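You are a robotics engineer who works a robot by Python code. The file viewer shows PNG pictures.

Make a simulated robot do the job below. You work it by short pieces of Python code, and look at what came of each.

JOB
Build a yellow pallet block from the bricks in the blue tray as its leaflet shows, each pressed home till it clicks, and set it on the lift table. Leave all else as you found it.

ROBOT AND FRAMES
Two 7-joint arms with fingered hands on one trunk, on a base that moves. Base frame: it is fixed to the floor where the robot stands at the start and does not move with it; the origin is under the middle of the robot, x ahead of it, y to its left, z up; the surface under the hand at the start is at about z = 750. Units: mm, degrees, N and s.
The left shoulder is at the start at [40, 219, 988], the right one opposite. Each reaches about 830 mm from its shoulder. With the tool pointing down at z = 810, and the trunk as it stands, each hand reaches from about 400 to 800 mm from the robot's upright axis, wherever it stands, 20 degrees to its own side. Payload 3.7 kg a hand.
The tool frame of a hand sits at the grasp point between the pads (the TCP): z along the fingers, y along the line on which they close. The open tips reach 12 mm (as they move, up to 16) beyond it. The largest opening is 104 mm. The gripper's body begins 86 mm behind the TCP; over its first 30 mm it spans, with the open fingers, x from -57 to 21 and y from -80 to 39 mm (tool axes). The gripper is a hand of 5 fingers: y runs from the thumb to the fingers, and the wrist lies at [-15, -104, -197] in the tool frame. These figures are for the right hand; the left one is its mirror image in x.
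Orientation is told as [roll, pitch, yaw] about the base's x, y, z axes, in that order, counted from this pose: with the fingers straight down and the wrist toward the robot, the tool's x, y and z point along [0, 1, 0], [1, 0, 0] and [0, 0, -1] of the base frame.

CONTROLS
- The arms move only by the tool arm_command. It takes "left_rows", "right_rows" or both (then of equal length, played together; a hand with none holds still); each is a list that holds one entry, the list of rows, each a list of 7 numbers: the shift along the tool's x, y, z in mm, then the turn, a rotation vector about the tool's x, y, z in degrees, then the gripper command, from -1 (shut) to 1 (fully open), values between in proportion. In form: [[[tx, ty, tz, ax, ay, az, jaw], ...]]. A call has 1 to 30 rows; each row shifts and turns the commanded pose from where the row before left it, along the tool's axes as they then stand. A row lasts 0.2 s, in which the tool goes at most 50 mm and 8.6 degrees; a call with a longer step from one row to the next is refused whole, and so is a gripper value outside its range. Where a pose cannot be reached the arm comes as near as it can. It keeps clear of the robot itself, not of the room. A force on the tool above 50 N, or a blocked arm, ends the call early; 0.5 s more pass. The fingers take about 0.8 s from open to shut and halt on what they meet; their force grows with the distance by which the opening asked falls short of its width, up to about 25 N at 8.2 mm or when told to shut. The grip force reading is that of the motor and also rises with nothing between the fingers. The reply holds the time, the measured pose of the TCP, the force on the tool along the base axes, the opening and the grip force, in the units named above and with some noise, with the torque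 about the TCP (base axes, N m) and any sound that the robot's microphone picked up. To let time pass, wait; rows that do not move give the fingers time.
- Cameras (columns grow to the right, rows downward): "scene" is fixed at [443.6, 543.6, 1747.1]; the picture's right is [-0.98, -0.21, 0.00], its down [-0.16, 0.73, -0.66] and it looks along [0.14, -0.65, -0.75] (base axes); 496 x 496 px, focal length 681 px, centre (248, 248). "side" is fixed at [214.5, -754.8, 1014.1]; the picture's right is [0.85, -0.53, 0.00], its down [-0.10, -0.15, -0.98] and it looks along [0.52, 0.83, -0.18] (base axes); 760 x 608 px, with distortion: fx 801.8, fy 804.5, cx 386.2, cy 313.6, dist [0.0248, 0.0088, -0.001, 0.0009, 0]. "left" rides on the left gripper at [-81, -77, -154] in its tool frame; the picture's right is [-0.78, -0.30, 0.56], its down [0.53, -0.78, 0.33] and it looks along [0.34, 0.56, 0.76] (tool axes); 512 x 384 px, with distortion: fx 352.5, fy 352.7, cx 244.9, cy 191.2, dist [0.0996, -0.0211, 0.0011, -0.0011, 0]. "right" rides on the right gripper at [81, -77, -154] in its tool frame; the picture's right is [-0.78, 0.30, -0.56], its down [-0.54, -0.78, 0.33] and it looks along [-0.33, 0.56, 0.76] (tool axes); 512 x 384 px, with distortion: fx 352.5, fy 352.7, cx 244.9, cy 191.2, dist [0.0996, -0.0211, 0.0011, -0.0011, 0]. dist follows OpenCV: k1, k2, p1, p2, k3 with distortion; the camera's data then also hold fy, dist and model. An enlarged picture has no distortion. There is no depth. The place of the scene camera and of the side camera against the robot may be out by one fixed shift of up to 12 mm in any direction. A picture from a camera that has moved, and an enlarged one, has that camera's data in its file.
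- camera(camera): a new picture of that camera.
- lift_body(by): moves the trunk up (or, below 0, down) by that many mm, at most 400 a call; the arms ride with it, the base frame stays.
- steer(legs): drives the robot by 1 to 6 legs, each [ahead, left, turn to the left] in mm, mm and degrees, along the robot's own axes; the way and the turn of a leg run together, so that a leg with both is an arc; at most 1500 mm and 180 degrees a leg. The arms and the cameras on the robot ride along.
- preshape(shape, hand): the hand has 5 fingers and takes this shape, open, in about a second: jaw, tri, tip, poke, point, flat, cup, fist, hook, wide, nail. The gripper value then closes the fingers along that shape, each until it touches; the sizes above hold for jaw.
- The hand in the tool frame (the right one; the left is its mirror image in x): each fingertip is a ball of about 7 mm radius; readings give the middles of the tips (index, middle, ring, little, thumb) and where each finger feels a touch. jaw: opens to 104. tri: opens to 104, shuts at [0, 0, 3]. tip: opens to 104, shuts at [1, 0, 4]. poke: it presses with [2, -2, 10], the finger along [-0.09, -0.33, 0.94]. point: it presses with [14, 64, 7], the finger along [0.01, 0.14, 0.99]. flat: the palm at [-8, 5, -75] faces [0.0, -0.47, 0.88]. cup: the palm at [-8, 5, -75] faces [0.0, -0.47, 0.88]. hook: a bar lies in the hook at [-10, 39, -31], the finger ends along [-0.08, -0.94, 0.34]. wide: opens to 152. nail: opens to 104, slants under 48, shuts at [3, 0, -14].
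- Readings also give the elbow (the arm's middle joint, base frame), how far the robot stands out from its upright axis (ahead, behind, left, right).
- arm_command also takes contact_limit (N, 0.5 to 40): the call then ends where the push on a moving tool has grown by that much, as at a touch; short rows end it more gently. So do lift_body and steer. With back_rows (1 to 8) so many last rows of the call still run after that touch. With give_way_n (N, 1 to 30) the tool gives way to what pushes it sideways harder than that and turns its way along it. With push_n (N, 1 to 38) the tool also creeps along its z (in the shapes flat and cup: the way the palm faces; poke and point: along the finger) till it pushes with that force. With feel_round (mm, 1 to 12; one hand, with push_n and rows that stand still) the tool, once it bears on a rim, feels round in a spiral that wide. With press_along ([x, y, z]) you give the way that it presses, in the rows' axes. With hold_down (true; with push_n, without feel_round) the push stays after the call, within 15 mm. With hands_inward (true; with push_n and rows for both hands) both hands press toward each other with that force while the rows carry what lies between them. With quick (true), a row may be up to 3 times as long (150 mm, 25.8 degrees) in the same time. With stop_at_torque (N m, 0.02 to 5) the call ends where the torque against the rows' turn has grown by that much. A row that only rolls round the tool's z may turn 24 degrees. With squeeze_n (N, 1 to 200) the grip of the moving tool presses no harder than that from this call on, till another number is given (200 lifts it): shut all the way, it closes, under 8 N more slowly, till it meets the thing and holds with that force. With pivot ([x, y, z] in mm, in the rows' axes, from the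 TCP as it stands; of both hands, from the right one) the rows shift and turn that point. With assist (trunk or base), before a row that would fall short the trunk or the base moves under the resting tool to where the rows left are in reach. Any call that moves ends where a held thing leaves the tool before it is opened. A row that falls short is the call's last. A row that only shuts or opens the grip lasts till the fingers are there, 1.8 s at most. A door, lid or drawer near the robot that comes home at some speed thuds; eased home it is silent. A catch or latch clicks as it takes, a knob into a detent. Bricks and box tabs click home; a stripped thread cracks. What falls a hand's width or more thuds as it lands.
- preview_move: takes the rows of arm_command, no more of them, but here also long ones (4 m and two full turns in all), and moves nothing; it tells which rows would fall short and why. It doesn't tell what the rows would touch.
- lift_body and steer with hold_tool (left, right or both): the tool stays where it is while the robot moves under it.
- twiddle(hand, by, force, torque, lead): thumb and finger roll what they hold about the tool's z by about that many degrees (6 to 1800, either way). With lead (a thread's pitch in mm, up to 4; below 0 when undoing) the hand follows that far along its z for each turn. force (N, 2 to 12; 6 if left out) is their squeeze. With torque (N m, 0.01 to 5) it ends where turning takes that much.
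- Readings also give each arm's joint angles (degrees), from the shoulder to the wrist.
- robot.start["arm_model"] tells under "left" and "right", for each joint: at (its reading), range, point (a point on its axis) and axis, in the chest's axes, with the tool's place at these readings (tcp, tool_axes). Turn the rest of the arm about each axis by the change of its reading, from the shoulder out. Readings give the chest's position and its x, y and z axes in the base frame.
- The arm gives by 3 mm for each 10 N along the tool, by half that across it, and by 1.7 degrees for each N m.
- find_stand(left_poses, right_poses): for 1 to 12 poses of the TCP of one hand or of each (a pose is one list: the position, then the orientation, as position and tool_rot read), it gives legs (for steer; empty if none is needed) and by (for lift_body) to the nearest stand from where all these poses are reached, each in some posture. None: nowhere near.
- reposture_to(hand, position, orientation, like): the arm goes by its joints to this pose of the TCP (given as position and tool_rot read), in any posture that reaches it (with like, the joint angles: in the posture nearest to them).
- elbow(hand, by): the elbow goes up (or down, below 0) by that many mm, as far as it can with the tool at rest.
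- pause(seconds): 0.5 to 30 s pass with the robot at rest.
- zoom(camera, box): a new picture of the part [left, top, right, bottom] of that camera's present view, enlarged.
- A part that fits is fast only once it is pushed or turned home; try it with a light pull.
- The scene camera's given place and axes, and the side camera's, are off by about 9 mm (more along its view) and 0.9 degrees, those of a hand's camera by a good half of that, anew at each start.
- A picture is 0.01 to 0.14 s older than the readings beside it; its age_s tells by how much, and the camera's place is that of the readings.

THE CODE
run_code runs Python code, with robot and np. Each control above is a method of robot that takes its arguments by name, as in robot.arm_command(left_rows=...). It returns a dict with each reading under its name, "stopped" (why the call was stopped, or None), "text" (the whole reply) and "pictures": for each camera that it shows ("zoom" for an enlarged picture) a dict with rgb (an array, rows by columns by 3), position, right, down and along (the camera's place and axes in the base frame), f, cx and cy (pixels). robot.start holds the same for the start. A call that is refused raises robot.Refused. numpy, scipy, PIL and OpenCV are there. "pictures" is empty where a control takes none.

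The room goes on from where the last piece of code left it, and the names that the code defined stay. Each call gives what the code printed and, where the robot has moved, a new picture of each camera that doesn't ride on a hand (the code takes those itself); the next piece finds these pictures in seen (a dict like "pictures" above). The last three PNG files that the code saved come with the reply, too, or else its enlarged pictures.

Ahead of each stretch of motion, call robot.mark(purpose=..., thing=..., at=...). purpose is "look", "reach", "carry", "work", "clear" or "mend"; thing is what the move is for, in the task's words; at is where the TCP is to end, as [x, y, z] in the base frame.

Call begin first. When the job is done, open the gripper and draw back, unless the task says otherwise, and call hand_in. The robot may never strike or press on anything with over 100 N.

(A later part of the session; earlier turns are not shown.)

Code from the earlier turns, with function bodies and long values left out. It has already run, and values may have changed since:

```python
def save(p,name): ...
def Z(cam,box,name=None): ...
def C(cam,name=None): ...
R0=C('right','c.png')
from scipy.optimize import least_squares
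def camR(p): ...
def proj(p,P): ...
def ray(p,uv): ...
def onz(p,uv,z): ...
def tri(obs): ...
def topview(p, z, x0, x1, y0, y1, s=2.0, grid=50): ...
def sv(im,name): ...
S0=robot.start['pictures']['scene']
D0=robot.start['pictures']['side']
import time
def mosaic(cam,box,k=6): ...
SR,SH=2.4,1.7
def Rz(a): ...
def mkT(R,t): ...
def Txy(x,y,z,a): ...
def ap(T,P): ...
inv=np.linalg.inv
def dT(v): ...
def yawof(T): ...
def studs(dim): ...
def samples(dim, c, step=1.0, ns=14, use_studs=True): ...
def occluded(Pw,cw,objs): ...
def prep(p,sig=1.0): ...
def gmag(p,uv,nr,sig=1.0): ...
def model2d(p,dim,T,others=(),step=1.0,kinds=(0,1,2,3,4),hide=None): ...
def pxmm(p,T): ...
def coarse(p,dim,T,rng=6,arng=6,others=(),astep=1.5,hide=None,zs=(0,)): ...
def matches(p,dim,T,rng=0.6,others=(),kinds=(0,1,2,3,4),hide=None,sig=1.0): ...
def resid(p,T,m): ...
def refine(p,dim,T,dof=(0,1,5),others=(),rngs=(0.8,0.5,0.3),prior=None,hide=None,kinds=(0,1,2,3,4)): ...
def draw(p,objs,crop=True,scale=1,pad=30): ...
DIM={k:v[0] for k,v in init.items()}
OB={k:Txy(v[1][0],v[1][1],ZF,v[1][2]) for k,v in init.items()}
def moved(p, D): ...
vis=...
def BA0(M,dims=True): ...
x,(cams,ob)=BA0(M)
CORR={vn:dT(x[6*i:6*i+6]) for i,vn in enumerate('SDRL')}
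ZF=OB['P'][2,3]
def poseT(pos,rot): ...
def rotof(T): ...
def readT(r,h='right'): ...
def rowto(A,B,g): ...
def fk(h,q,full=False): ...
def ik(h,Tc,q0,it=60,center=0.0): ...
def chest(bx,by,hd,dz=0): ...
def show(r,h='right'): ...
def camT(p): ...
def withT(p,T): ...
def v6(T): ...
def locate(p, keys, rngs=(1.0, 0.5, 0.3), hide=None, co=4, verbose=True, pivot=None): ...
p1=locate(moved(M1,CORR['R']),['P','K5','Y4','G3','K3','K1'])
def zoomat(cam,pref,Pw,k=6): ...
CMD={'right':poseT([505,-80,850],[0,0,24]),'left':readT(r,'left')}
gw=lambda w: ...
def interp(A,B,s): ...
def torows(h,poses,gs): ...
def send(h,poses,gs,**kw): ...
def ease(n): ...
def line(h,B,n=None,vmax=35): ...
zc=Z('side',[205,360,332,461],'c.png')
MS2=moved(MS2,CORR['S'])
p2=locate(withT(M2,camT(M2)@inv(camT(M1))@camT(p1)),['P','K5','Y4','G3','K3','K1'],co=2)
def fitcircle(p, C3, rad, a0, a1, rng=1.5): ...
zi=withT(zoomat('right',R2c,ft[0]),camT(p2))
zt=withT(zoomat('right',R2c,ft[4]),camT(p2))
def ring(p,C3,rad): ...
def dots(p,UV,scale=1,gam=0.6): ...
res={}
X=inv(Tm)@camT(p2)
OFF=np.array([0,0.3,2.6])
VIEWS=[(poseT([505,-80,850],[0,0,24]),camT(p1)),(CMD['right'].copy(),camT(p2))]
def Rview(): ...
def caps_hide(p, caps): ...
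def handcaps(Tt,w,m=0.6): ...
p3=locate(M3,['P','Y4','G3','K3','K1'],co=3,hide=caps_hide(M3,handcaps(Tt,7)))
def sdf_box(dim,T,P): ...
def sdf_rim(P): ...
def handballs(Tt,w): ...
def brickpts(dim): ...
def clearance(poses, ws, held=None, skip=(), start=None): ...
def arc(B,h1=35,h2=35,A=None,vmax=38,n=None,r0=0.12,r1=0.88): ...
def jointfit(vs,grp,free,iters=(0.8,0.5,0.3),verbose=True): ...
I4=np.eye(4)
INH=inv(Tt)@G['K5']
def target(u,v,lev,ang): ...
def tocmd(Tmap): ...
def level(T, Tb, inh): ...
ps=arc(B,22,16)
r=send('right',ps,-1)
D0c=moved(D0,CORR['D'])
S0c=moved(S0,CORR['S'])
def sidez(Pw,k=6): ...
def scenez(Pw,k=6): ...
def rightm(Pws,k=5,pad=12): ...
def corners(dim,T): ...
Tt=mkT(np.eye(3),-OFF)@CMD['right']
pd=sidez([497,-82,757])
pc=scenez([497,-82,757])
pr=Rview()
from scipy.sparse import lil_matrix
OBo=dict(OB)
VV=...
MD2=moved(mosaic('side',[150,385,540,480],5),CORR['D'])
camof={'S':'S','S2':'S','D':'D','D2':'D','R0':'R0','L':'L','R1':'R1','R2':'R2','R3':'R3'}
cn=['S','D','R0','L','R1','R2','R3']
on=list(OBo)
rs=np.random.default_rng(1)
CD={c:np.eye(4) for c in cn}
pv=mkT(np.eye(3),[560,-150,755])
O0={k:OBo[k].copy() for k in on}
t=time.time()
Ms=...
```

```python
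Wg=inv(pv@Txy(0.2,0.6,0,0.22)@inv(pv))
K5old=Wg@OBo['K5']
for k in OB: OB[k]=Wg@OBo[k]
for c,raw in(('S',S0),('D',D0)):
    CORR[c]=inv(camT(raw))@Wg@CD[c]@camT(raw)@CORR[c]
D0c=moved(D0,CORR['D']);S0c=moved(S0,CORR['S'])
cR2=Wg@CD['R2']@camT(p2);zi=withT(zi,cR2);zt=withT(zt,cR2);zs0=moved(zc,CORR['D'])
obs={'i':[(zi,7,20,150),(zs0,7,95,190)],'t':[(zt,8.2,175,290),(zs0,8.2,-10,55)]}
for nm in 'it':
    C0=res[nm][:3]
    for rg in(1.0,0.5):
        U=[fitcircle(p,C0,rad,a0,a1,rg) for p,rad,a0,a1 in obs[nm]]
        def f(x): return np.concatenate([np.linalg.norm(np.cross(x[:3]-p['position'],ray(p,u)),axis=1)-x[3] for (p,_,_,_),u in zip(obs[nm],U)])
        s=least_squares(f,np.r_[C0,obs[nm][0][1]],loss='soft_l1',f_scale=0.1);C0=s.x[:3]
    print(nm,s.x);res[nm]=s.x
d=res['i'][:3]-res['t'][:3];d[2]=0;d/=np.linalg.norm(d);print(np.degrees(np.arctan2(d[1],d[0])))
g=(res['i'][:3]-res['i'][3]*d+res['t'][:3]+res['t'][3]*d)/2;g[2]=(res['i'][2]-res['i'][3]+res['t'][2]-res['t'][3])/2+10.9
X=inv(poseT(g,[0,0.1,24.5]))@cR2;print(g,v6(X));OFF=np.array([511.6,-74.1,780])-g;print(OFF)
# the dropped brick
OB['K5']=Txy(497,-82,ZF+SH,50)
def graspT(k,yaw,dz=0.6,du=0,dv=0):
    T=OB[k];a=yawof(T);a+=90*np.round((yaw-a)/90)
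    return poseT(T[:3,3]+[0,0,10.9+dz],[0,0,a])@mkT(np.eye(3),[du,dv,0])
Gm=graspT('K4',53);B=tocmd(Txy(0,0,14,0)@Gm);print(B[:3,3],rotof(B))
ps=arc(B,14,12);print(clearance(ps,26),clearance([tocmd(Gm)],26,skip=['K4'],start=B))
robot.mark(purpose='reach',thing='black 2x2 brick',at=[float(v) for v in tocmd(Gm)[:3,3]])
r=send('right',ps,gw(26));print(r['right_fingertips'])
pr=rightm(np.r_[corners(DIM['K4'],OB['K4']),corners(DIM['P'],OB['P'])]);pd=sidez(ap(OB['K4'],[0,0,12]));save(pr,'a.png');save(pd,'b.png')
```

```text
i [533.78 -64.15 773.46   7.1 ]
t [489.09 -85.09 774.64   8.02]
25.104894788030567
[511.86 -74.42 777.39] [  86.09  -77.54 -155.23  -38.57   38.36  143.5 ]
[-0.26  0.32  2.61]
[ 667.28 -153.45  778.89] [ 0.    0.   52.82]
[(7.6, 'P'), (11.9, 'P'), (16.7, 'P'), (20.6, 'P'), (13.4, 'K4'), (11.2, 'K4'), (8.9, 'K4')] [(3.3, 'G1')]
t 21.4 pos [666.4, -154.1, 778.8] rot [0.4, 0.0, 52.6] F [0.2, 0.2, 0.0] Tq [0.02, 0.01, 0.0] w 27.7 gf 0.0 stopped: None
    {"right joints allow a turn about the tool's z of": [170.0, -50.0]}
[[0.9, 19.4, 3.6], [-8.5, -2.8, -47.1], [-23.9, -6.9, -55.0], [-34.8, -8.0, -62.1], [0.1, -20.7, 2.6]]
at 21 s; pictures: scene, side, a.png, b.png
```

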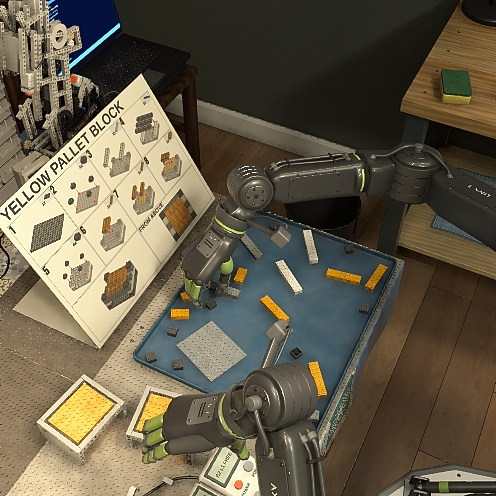

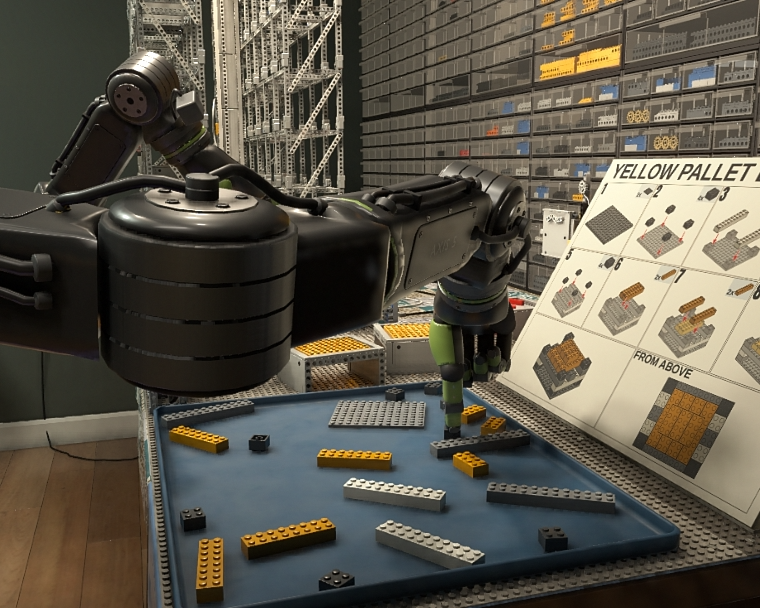

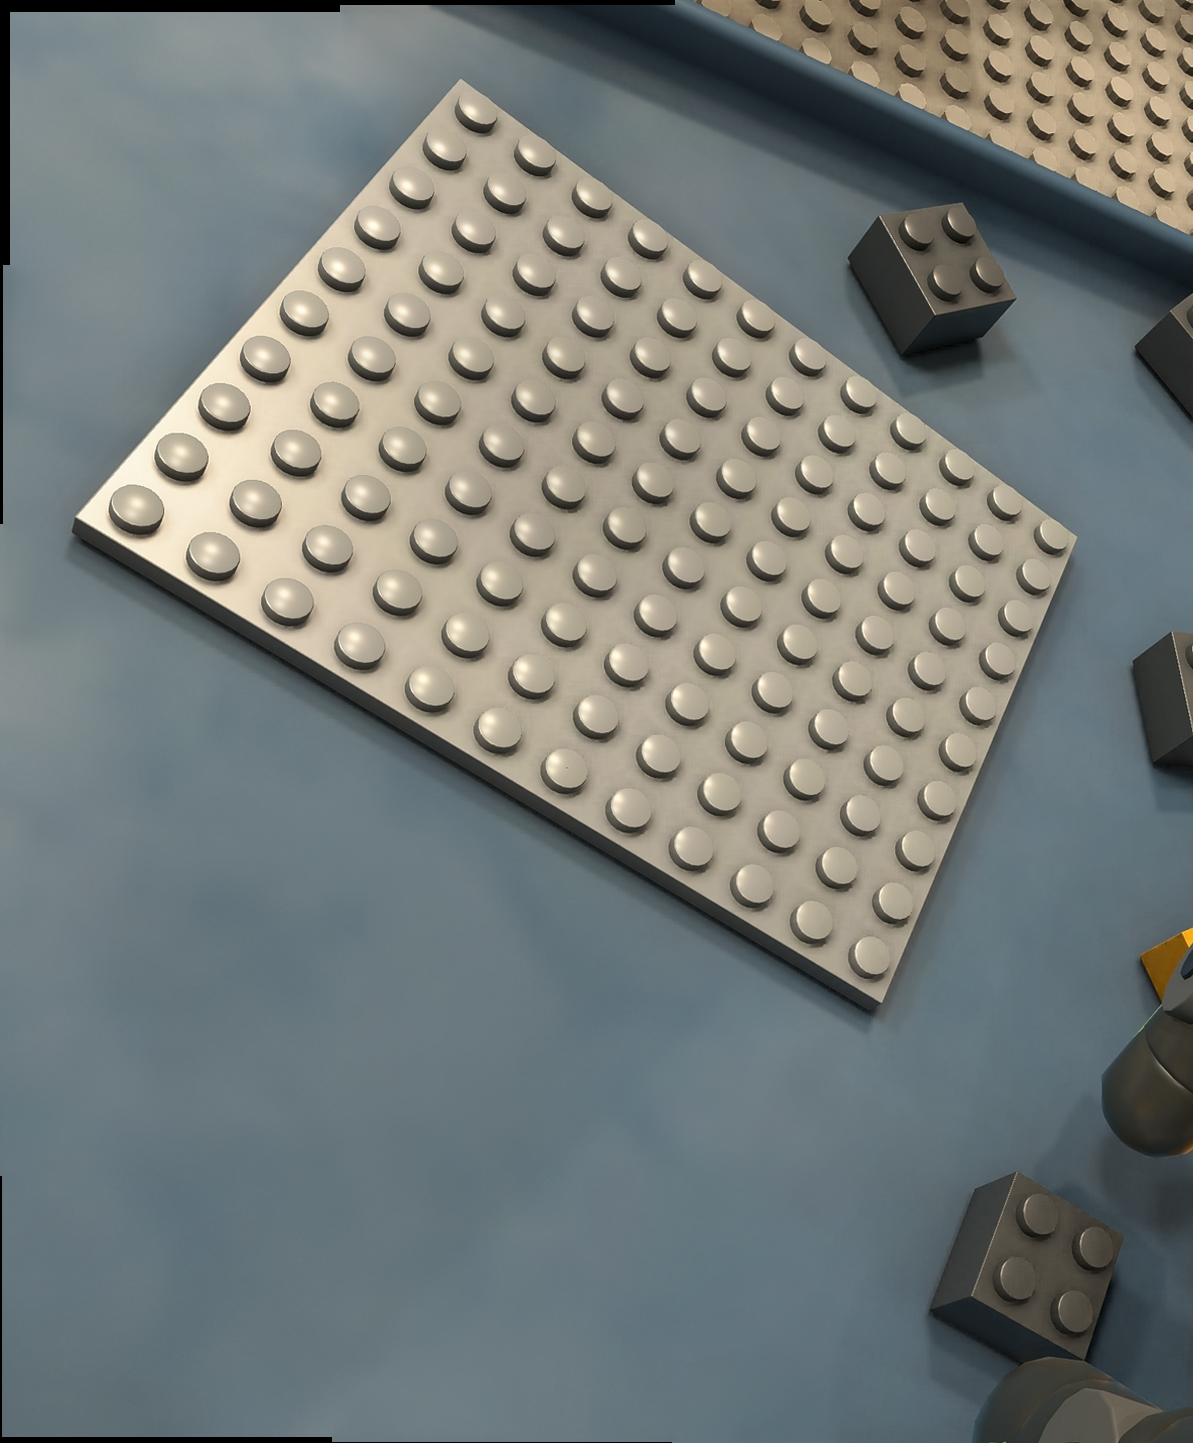

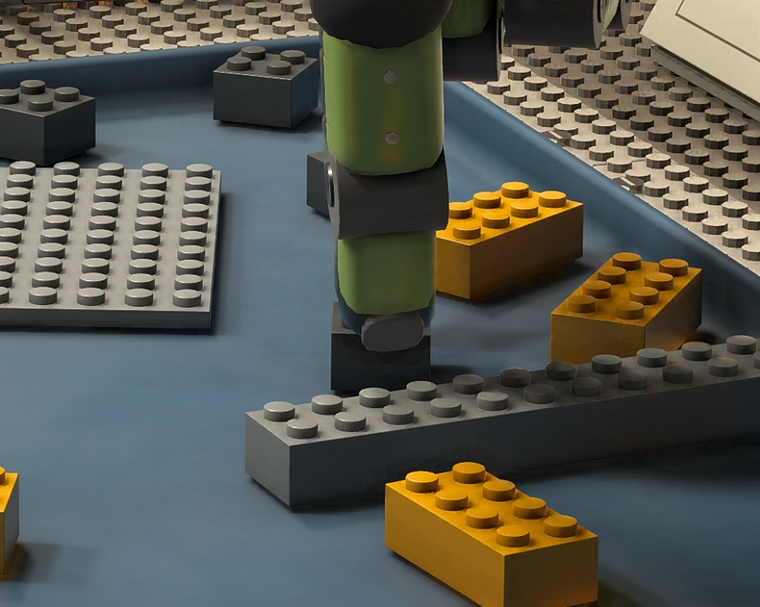

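```python
def toolmap(p): return camT(p)@inv(X)
def rep(p,tag=''):
    Tt=toolmap(p);e=tocmd(Tt);print(tag,'tool',e[:3,3],rotof(e),' minus cmd',e[:3,3]-CMD['right'][:3,3],rotof(e)-rotof(CMD['right']));return Tt
prep(pr);hd=caps_hide(pr,handcaps(toolmap(pr),26))
p4=locate(pr,['P','K4','K3'],co=3,hide=hd);Tt=rep(p4)
T,m=refine(p4,DIM['K4'],OB['K4'],hide=hd);print(v6(inv(OB['K4'])@T));OB['K4']=T
ft=ap(Tt,r['right_fingertips'])
sv(dots(p4,np.r_[ring(p4,ft[0],7.1),ring(p4,ft[4],8)],1)[900:,800:],'a.png');sv(dots(pd,np.r_[ring(pd,ft[4],8),model2d(pd,DIM['K4'],T)[1]],2),'b.png')
VIEWS.append((CMD['right'].copy(),camT(p4)))
```

```text
coarse P [-0.13  0.84  0.  ] 0.47
  coarse K4 [0.45 0.92 0.  ] 0.56
  coarse K3 [-0.52  0.88  0.  ] 0.66
{'P': (1985, 2079, 0.25), 'K4': (138, 140, 0.43), 'K3': (136, 149, 0.44)}
 tool [ 667.14 -154.46  778.15] [ 0.26 -0.18 52.6 ]  minus cmd [-0.14 -1.   -0.74] [ 0.26 -0.18 -0.22]
[-0.02 -0.06  0.    0.    0.    0.2 ]
at 21 s; pictures: a.png, b.png
```

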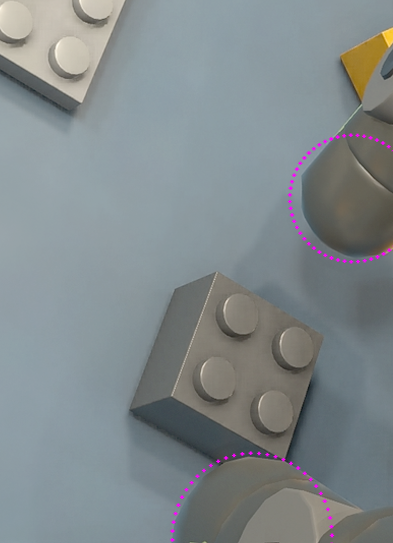

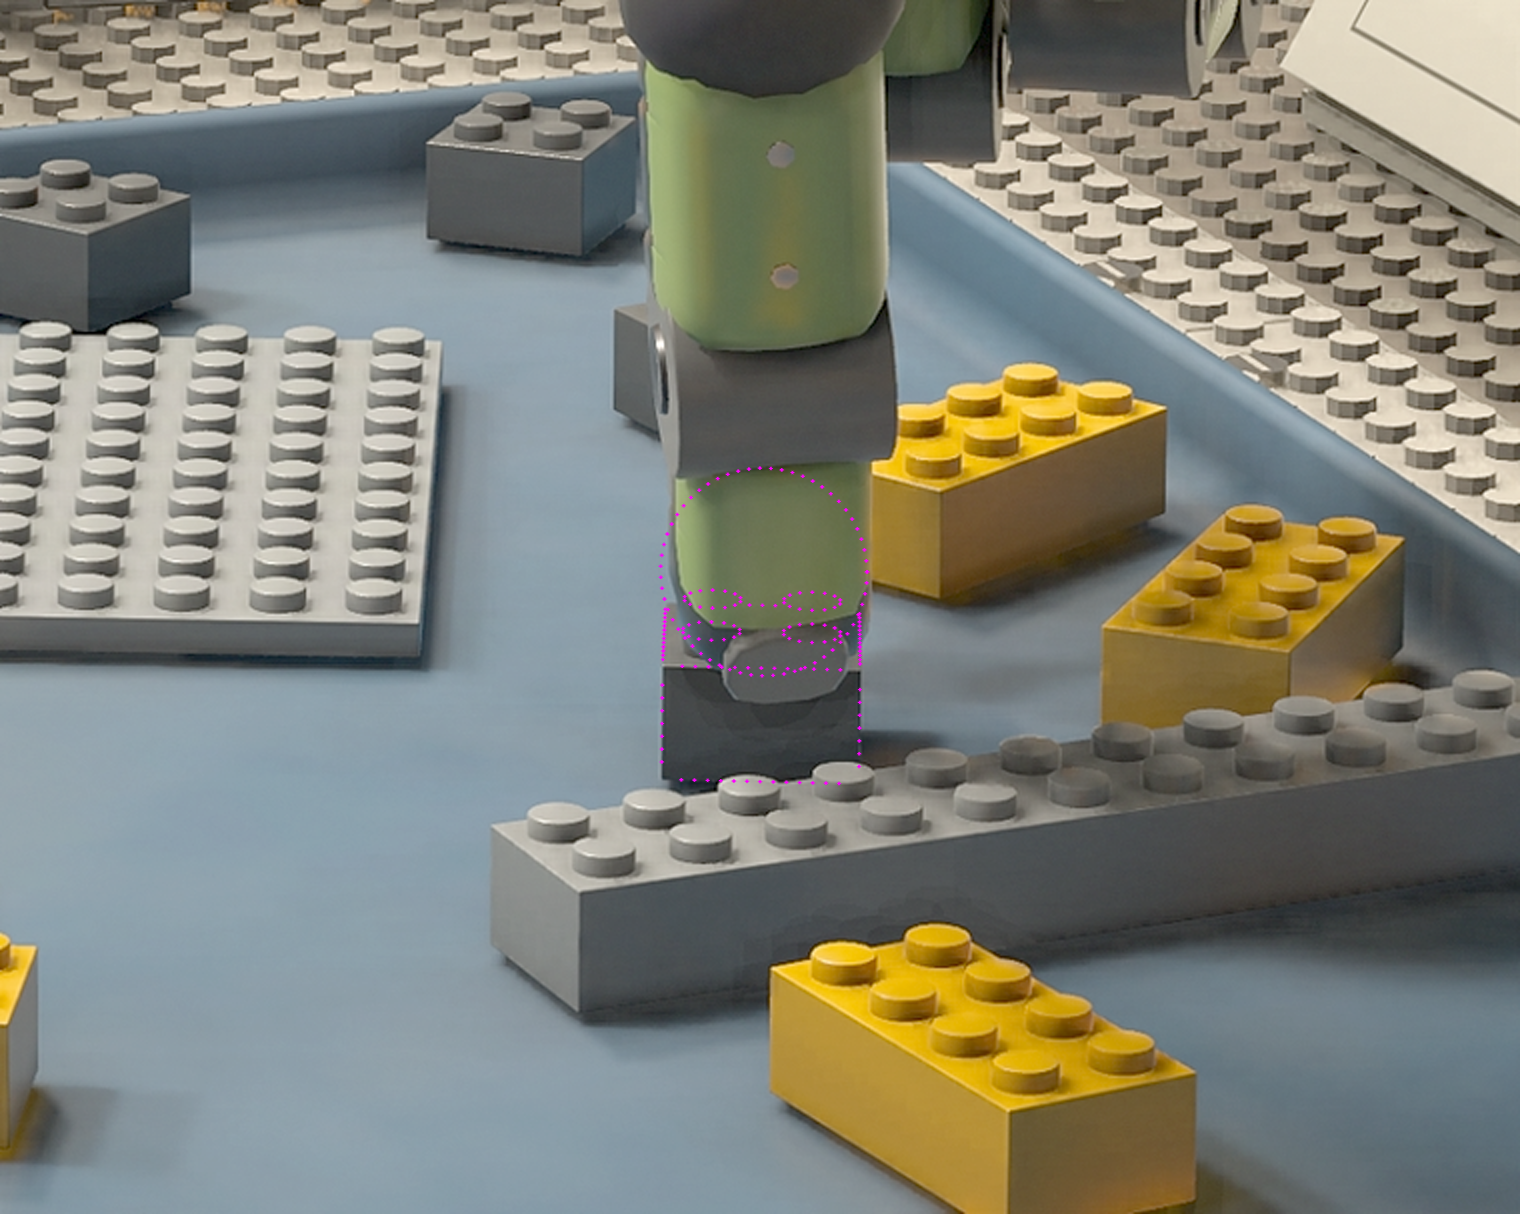

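```python
def corrected(Tgoal,Tt):
    # command that takes the measured tool Tt (map) to Tgoal (map)
    c=CMD['right'];return mkT(Tgoal[:3,:3]@Tt[:3,:3].T@c[:3,:3],c[:3,3]+Tgoal[:3,3]-Tt[:3,3])
Gm=graspT('K4',53,dz=0.7,du=0.3);B=corrected(Gm,Tt)
ps=line('right',B,3)
r=send('right',ps+[B],[gw(25),gw(24),gw(22),-1],squeeze_n=6);print(r['right_fingertips']);print(r['text'][r['text'].find('right_shape'):][:500])
pr=rightm(np.r_[corners(DIM['K4'],OB['K4']),corners(DIM['P'],OB['P'])]);pd=sidez(ap(OB['K4'],[0,0,12]));pz=rightm(corners(DIM['K4'],OB['K4']),6,0);save(pz,'a.png');save(pd,'b.png')
```

```text
t 23.0 pos [669.2, -152.3, 766.6] rot [-0.2, 0.2, 53.0] F [3.2, -2.7, 6.6] Tq [0.03, -0.12, -0.1] w 4.4 gf 1.5 stopped: None
    {"right joints allow a turn about the tool's z of": [170.0, -50.0]}
[[1.0, 11.7, 4.1], [-9.2, -3.8, -46.9], [-23.8, -5.9, -55.7], [-37.8, -8.2, -62.3], [0.2, -10.0, 3.9]]
right_shape: tip
right_fingertips: [[1.0, 11.7, 4.1], [-9.2, -3.8, -46.9], [-23.8, -5.9, -55.7], [-37.8, -8.2, -62.3], [0.2, -10.0, 3.9]]
right_joint angles: [78.4, 41.7, -75.0, 71.7, 95.8, -60.5, -28.3]
right_elbow: [347.9, -364.2, 948.4]
right joints allow a turn about the tool's z of: [170.0, -50.0]
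trunk travel left (down, up): [-230.0, 242.0]
robot x, y, heading: [64.0, 52.0, 0.0]
stands out: [669.0, 425.0, 422.0, 487.0]
chest position: [65.5, 49.4, 993.2]
chest axes: [[1.0, -0.0001, -0.002
at 23 s; pictures: scene, side, a.png, b.png
```

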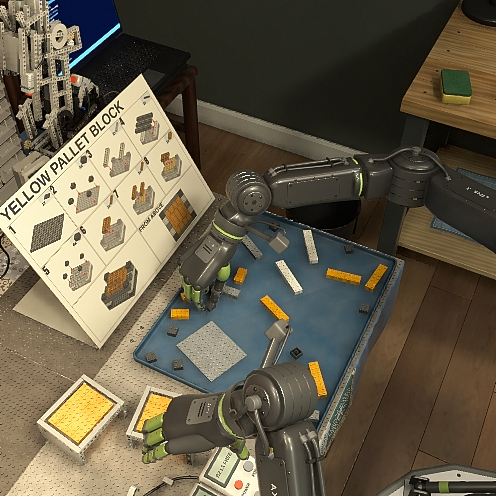

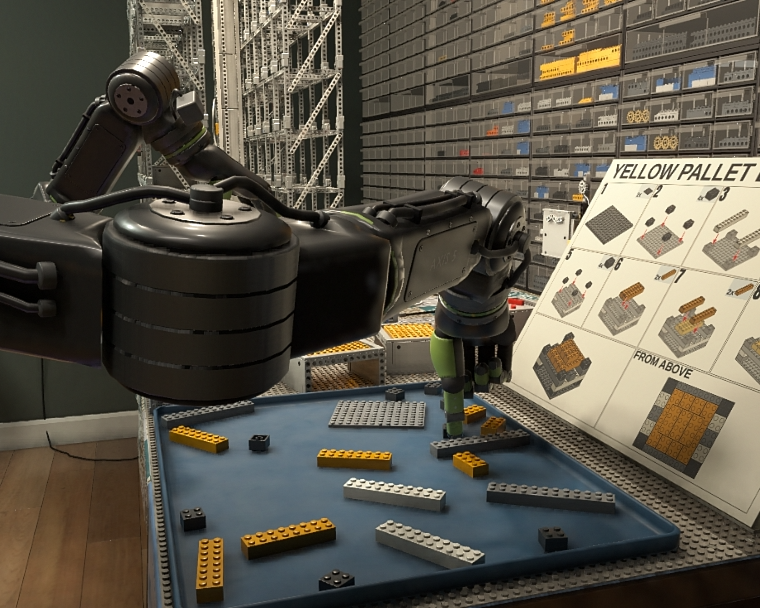

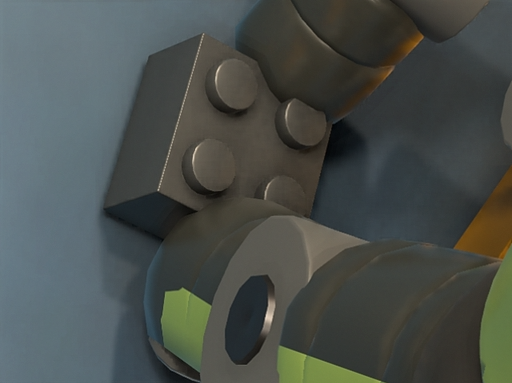

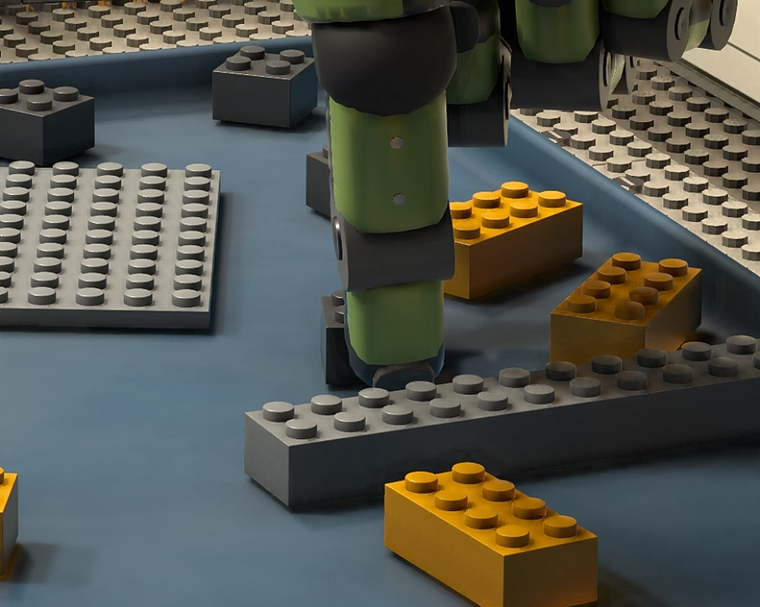

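```python
prep(pr);hd=caps_hide(pr,handcaps(toolmap(pr),8))
p5=locate(pr,['P','K3'],co=3,hide=hd);Tt=rep(p5);pz=withT(pz,camT(p5));hd=caps_hide(pz,handcaps(Tt,10))
T,s=coarse(pz,DIM['K4'],OB['K4'],rng=3,arng=9,astep=3,hide=hd)
pc=scenez(ap(OB['K4'],[0,0,8]))
pv=mkT(np.eye(3),OB['K4'][:3,3])
ps_,G,Dv,Ms=jointfit([dict(p=pz,hide=hd,sig=[0]*6,tag='R',piv=pv),dict(p=pd,hide=hd,sig=[0]*6,tag='D',piv=pv),dict(p=pc,hide=hd,sig=[0]*6,tag='S',piv=pv)],{'K4':([(DIM['K4'],I4)],T),'G1':([(DIM['G1'],I4)],OB['G1'])},{'K4':[3,3,3,8,8,8]},iters=(1.2,1.0,0.8,0.5,0.3))
print(v6(inv(OB['K4'])@G['K4']))
ft=ap(Tt,r['right_fingertips']);print(ft[[0,4]],ap(inv(G['K4']),ft[[0,4]]))
for p,n in((pz,'a'),(pd,'b'),(pc,'c')):
    sv(dots(p,np.r_[model2d(p,DIM['K4'],G['K4'],hide=hd)[1],ring(p,ft[0],7.1),ring(p,ft[4],8)],2),n+'.png')
```

```text
coarse P [-3.72 -0.01  0.  ] 0.36
  coarse K3 [-3.43  0.69  0.  ] 0.43
{'P': (1989, 2079, 0.22), 'K3': (136, 149, 0.36)}
 tool [ 670.09 -153.29  766.4 ] [-0.25 -0.   52.93]  minus cmd [ 2.88 -0.97  0.67] [ 0.01 -0.18 -0.31]
[('R', 'K4', 98, 101, 0.34), ('D', 'K4', 45, 52, 0.37), ('D', 'G1', 449, 517, 0.45), ('S', 'K4', 93, 104, 0.34), ('S', 'G1', 219, 243, 0.29)]
[3.17 1.32 0.01 0.18 0.1  4.22]
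[[ 676.61 -143.69  759.69]
 [ 664.17 -161.48  759.89]] [[ 10.15  -3.17   8.92]
 [-11.55  -2.33   9.09]]
at 23 s; pictures: a.png, b.png, c.png
```

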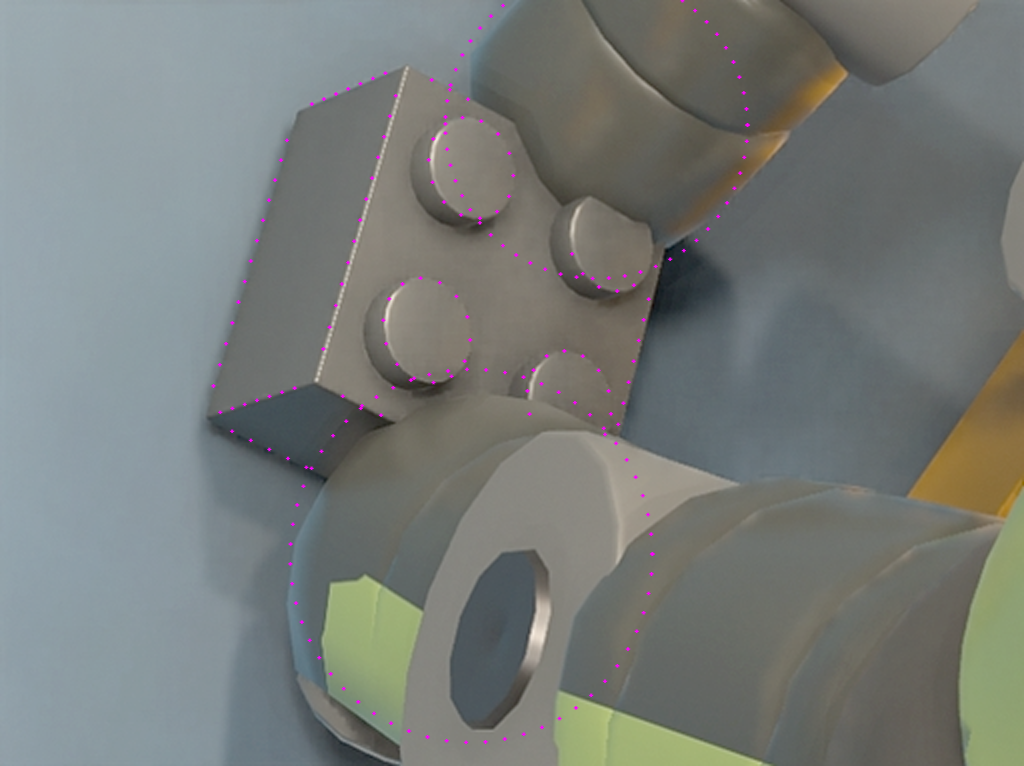

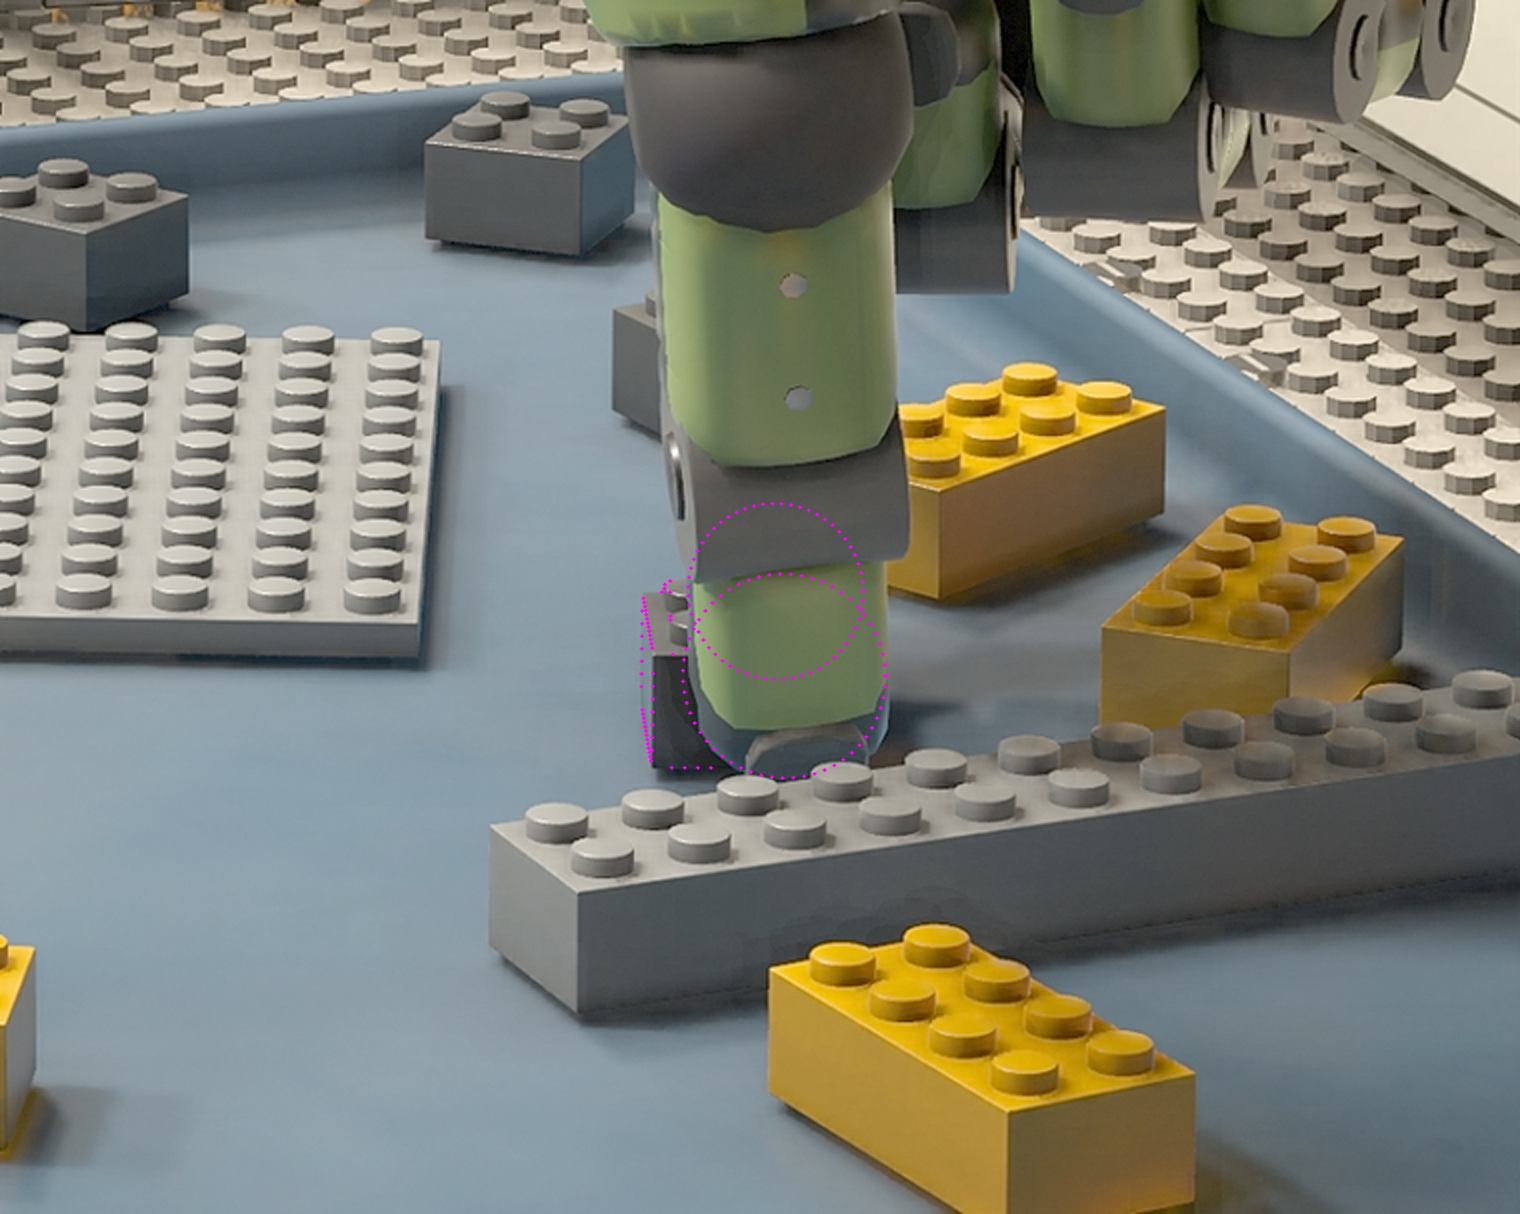

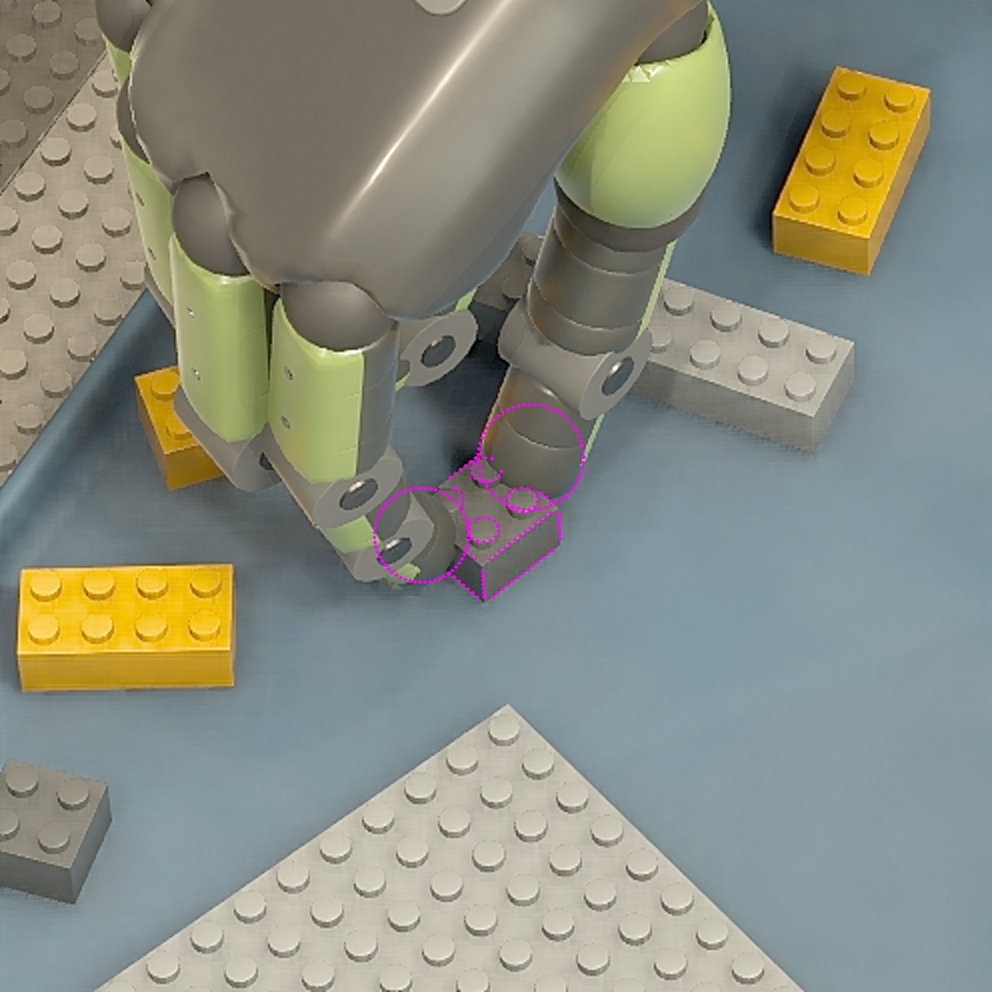

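```python
r=robot.pause(seconds=0.5);show(r);print(r['text'][r['text'].find('right_position'):][:900])
pz=withT(rightm(corners(DIM['K4'],OB['K4']),6,0),camT(p5));pc=scenez(ap(OB['K4'],[0,0,8]))
ft=ap(Tt,r['right_fingertips'])
sv(dots(pz,np.r_[ring(pz,ft[0],7.1),ring(pz,ft[4],8)],2),'a.png')
im=dots(pc,np.zeros((0,2)),5);u=proj(pc,ft[[0,4]].mean(0))[0]*5;sv(im[int(u[1])-450:int(u[1])+400,int(u[0])-500:int(u[0])+500],'b.png')
```

```text
t 23.5 pos [668.5, -151.8, 766.5] rot [-0.2, 0.3, 53.0] F [3.1, -1.0, 2.7] Tq [-0.01, 0.09, -0.01] w 2.5 gf 5.6 stopped: None
    {'left_mean force': [0.11, -0.07, -0.33], 'right_mean force': [1.83, -1.68, 4.68], 'right_touch': [[1.8, 8.9, 4.0], None, None, None, [-0.7, -6.5, 4.0]]}
right_position: [668.5, -151.8, 766.5]
right_tool_rot: [-0.2, 0.3, 53.0]
right_contact_force: [3.1, -1.0, 2.7]
right_mean force: [1.83, -1.68, 4.68]
right_ft_torque: [-0.01, 0.09, -0.01]
right_gripper_width: 2.5
right_gripper_force: 5.6
right_shape: tip
right_fingertips: [[1.2, 9.4, 4.0], [-8.1, -3.7, -49.9], [-23.7, -7.2, -58.3], [-35.1, -8.8, -65.0], [-0.3, -9.1, 2.3]]
right_touch: [[1.8, 8.9, 4.0], -, -, -, [-0.7, -6.5, 4.0]]
right_joint angles: [78.4, 41.6, -75.1, 71.7, 95.8, -60.5, -28.2]
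right_elbow: [347.9, -364.2, 948.4]
trunk travel left (down, up): [-230.0, 242.0]
robot x, y, heading: [64.0, 52.0, 0.0]
stands out: [668.0, 425.0, 422.0, 487.0]
chest position: [65.3, 49.4, 993.2]
chest axes: [[1.0, 0.0, -0.002], [0.0, 1.0, 0.0006], [0.002, -0.0006, 1.0]]
at 24 s; pictures: scene, side, a.png, b.png
```

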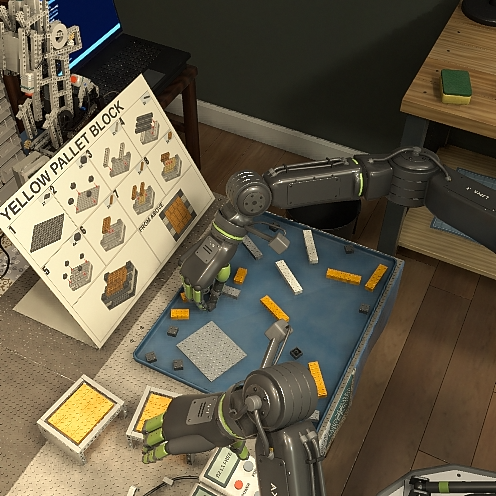

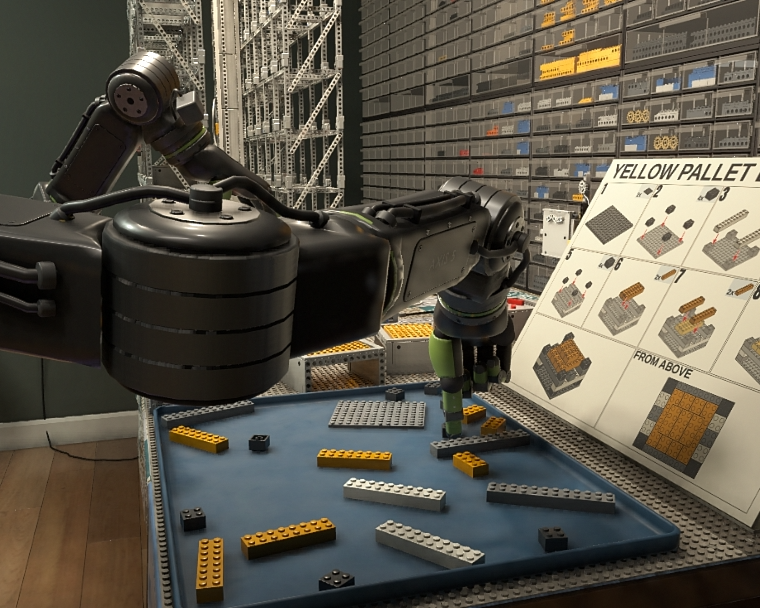

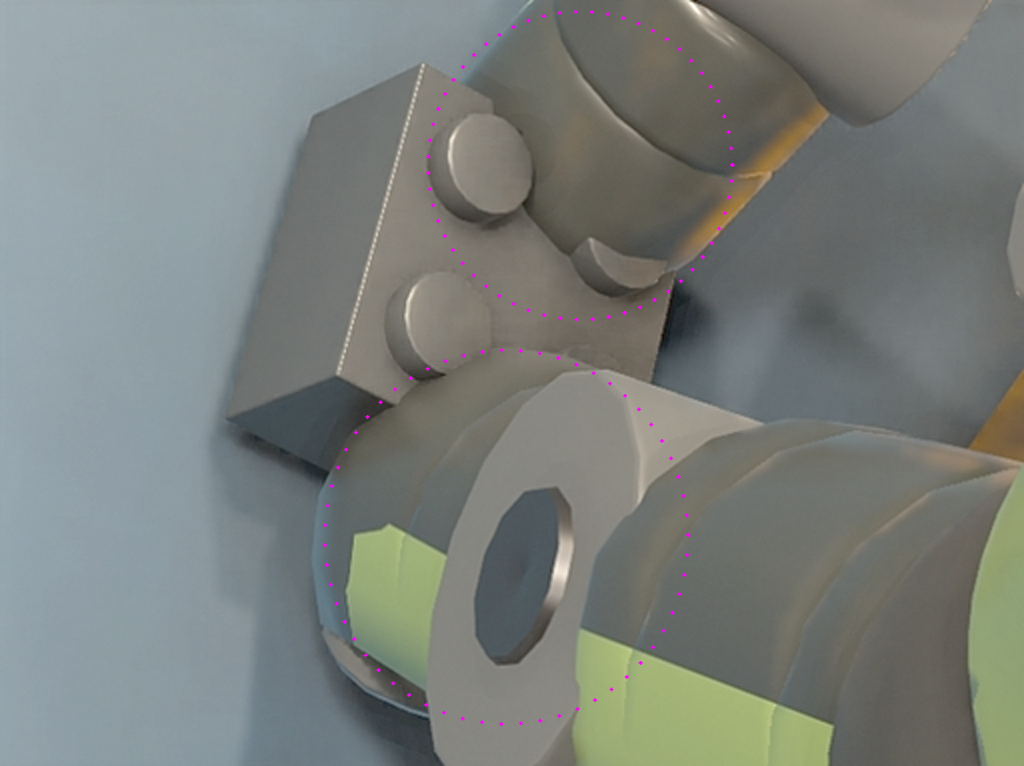

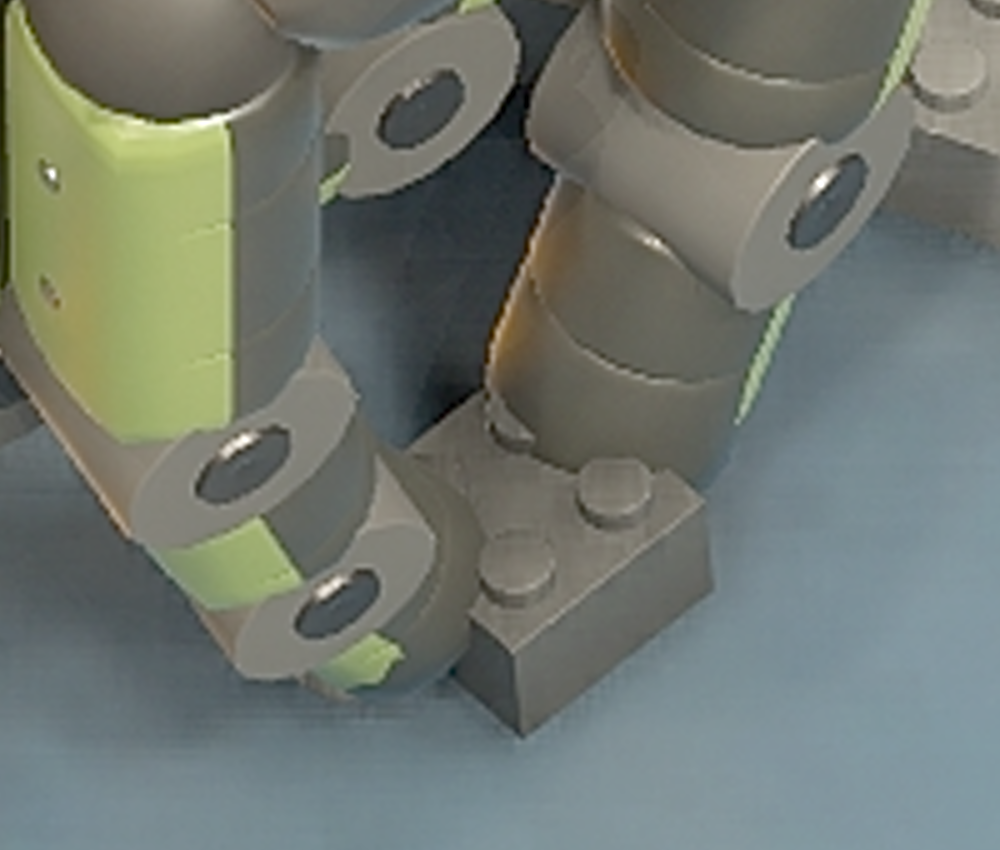

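```python
robot.mark(purpose='mend',thing='black 2x2 brick',at=[668,-150,762])
B=CMD['right'].copy()
r=send('right',[B],gw(25));print(r['right_fingertips'],r.get('right_touch'))
def lookat(keys,loc,w,co=3,k=5,extra=None):
    P=np.concatenate([corners(DIM[j],OB[j]) for j in keys+loc]+([extra] if extra is not None else []))
    pr=rightm(P,k);prep(pr);hd=caps_hide(pr,handcaps(toolmap(pr),w))
    p=locate(pr,loc,co=co,hide=hd,verbose=False);Tt=rep(p);hd=caps_hide(p,handcaps(Tt,w))
    for j in keys:
        T,s=coarse(p,DIM[j],OB[j],rng=4,arng=9 if DIM[j][0]<5 else 3,astep=1.5,hide=hd);T,m=refine(p,DIM[j],T,hide=hd)
        print(j,v6(inv(OB[j])@T)[[0,1,5]],round(s,2),len(m['P']),m['n'],np.median(np.abs(m['res'])).round(2));OB[j]=T
    return p,Tt
p,Tt=lookat(['K4'],['P','K3'],25);print(OB['K4'][:3,3],yawof(OB['K4']),ap(inv(Tt),OB['K4'][:3,3]))
ft=ap(Tt,r['right_fingertips']);print(ft[[0,4],2]-ZF)
pz=withT(rightm(corners(DIM['K4'],OB['K4']),5,0),camT(p));sv(dots(pz,np.r_[ring(pz,ft[0],7.1),ring(pz,ft[4],8),model2d(pz,DIM['K4'],OB['K4'])[1]],2),'a.png')
```

```text
t 24.7 pos [668.8, -152.9, 766.2] rot [-0.3, -0.1, 52.8] F [2.9, -0.9, 4.6] Tq [0.02, 0.08, -0.05] w 23.6 gf 0.1 stopped: None
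    {'left_mean force': [-0.25, -0.1, 0.2], 'right_mean force': [3.24, -1.82, 4.86], "right joints allow a turn about the tool's z of": [170.0, -50.0]}
[[1.2, 19.7, 4.4], [-8.6, -3.6, -47.2], [-25.0, -7.9, -55.3], [-36.7, -7.5, -62.0], [0.7, -21.0, 2.5]] None
 tool [ 669.66 -153.21  766.25] [-0.26 -0.05 52.85]  minus cmd [ 2.45 -0.89  0.51] [-0.   -0.23 -0.38]
K4 [ 1.8   1.95 13.35] 0.35 150 155 0.26
[ 667.1  -151.22  750.78] 66.37102613847523 [ 3.7   0.14 12.83]
[ 8.46 10.33]
at 25 s; pictures: scene, side, a.png
```

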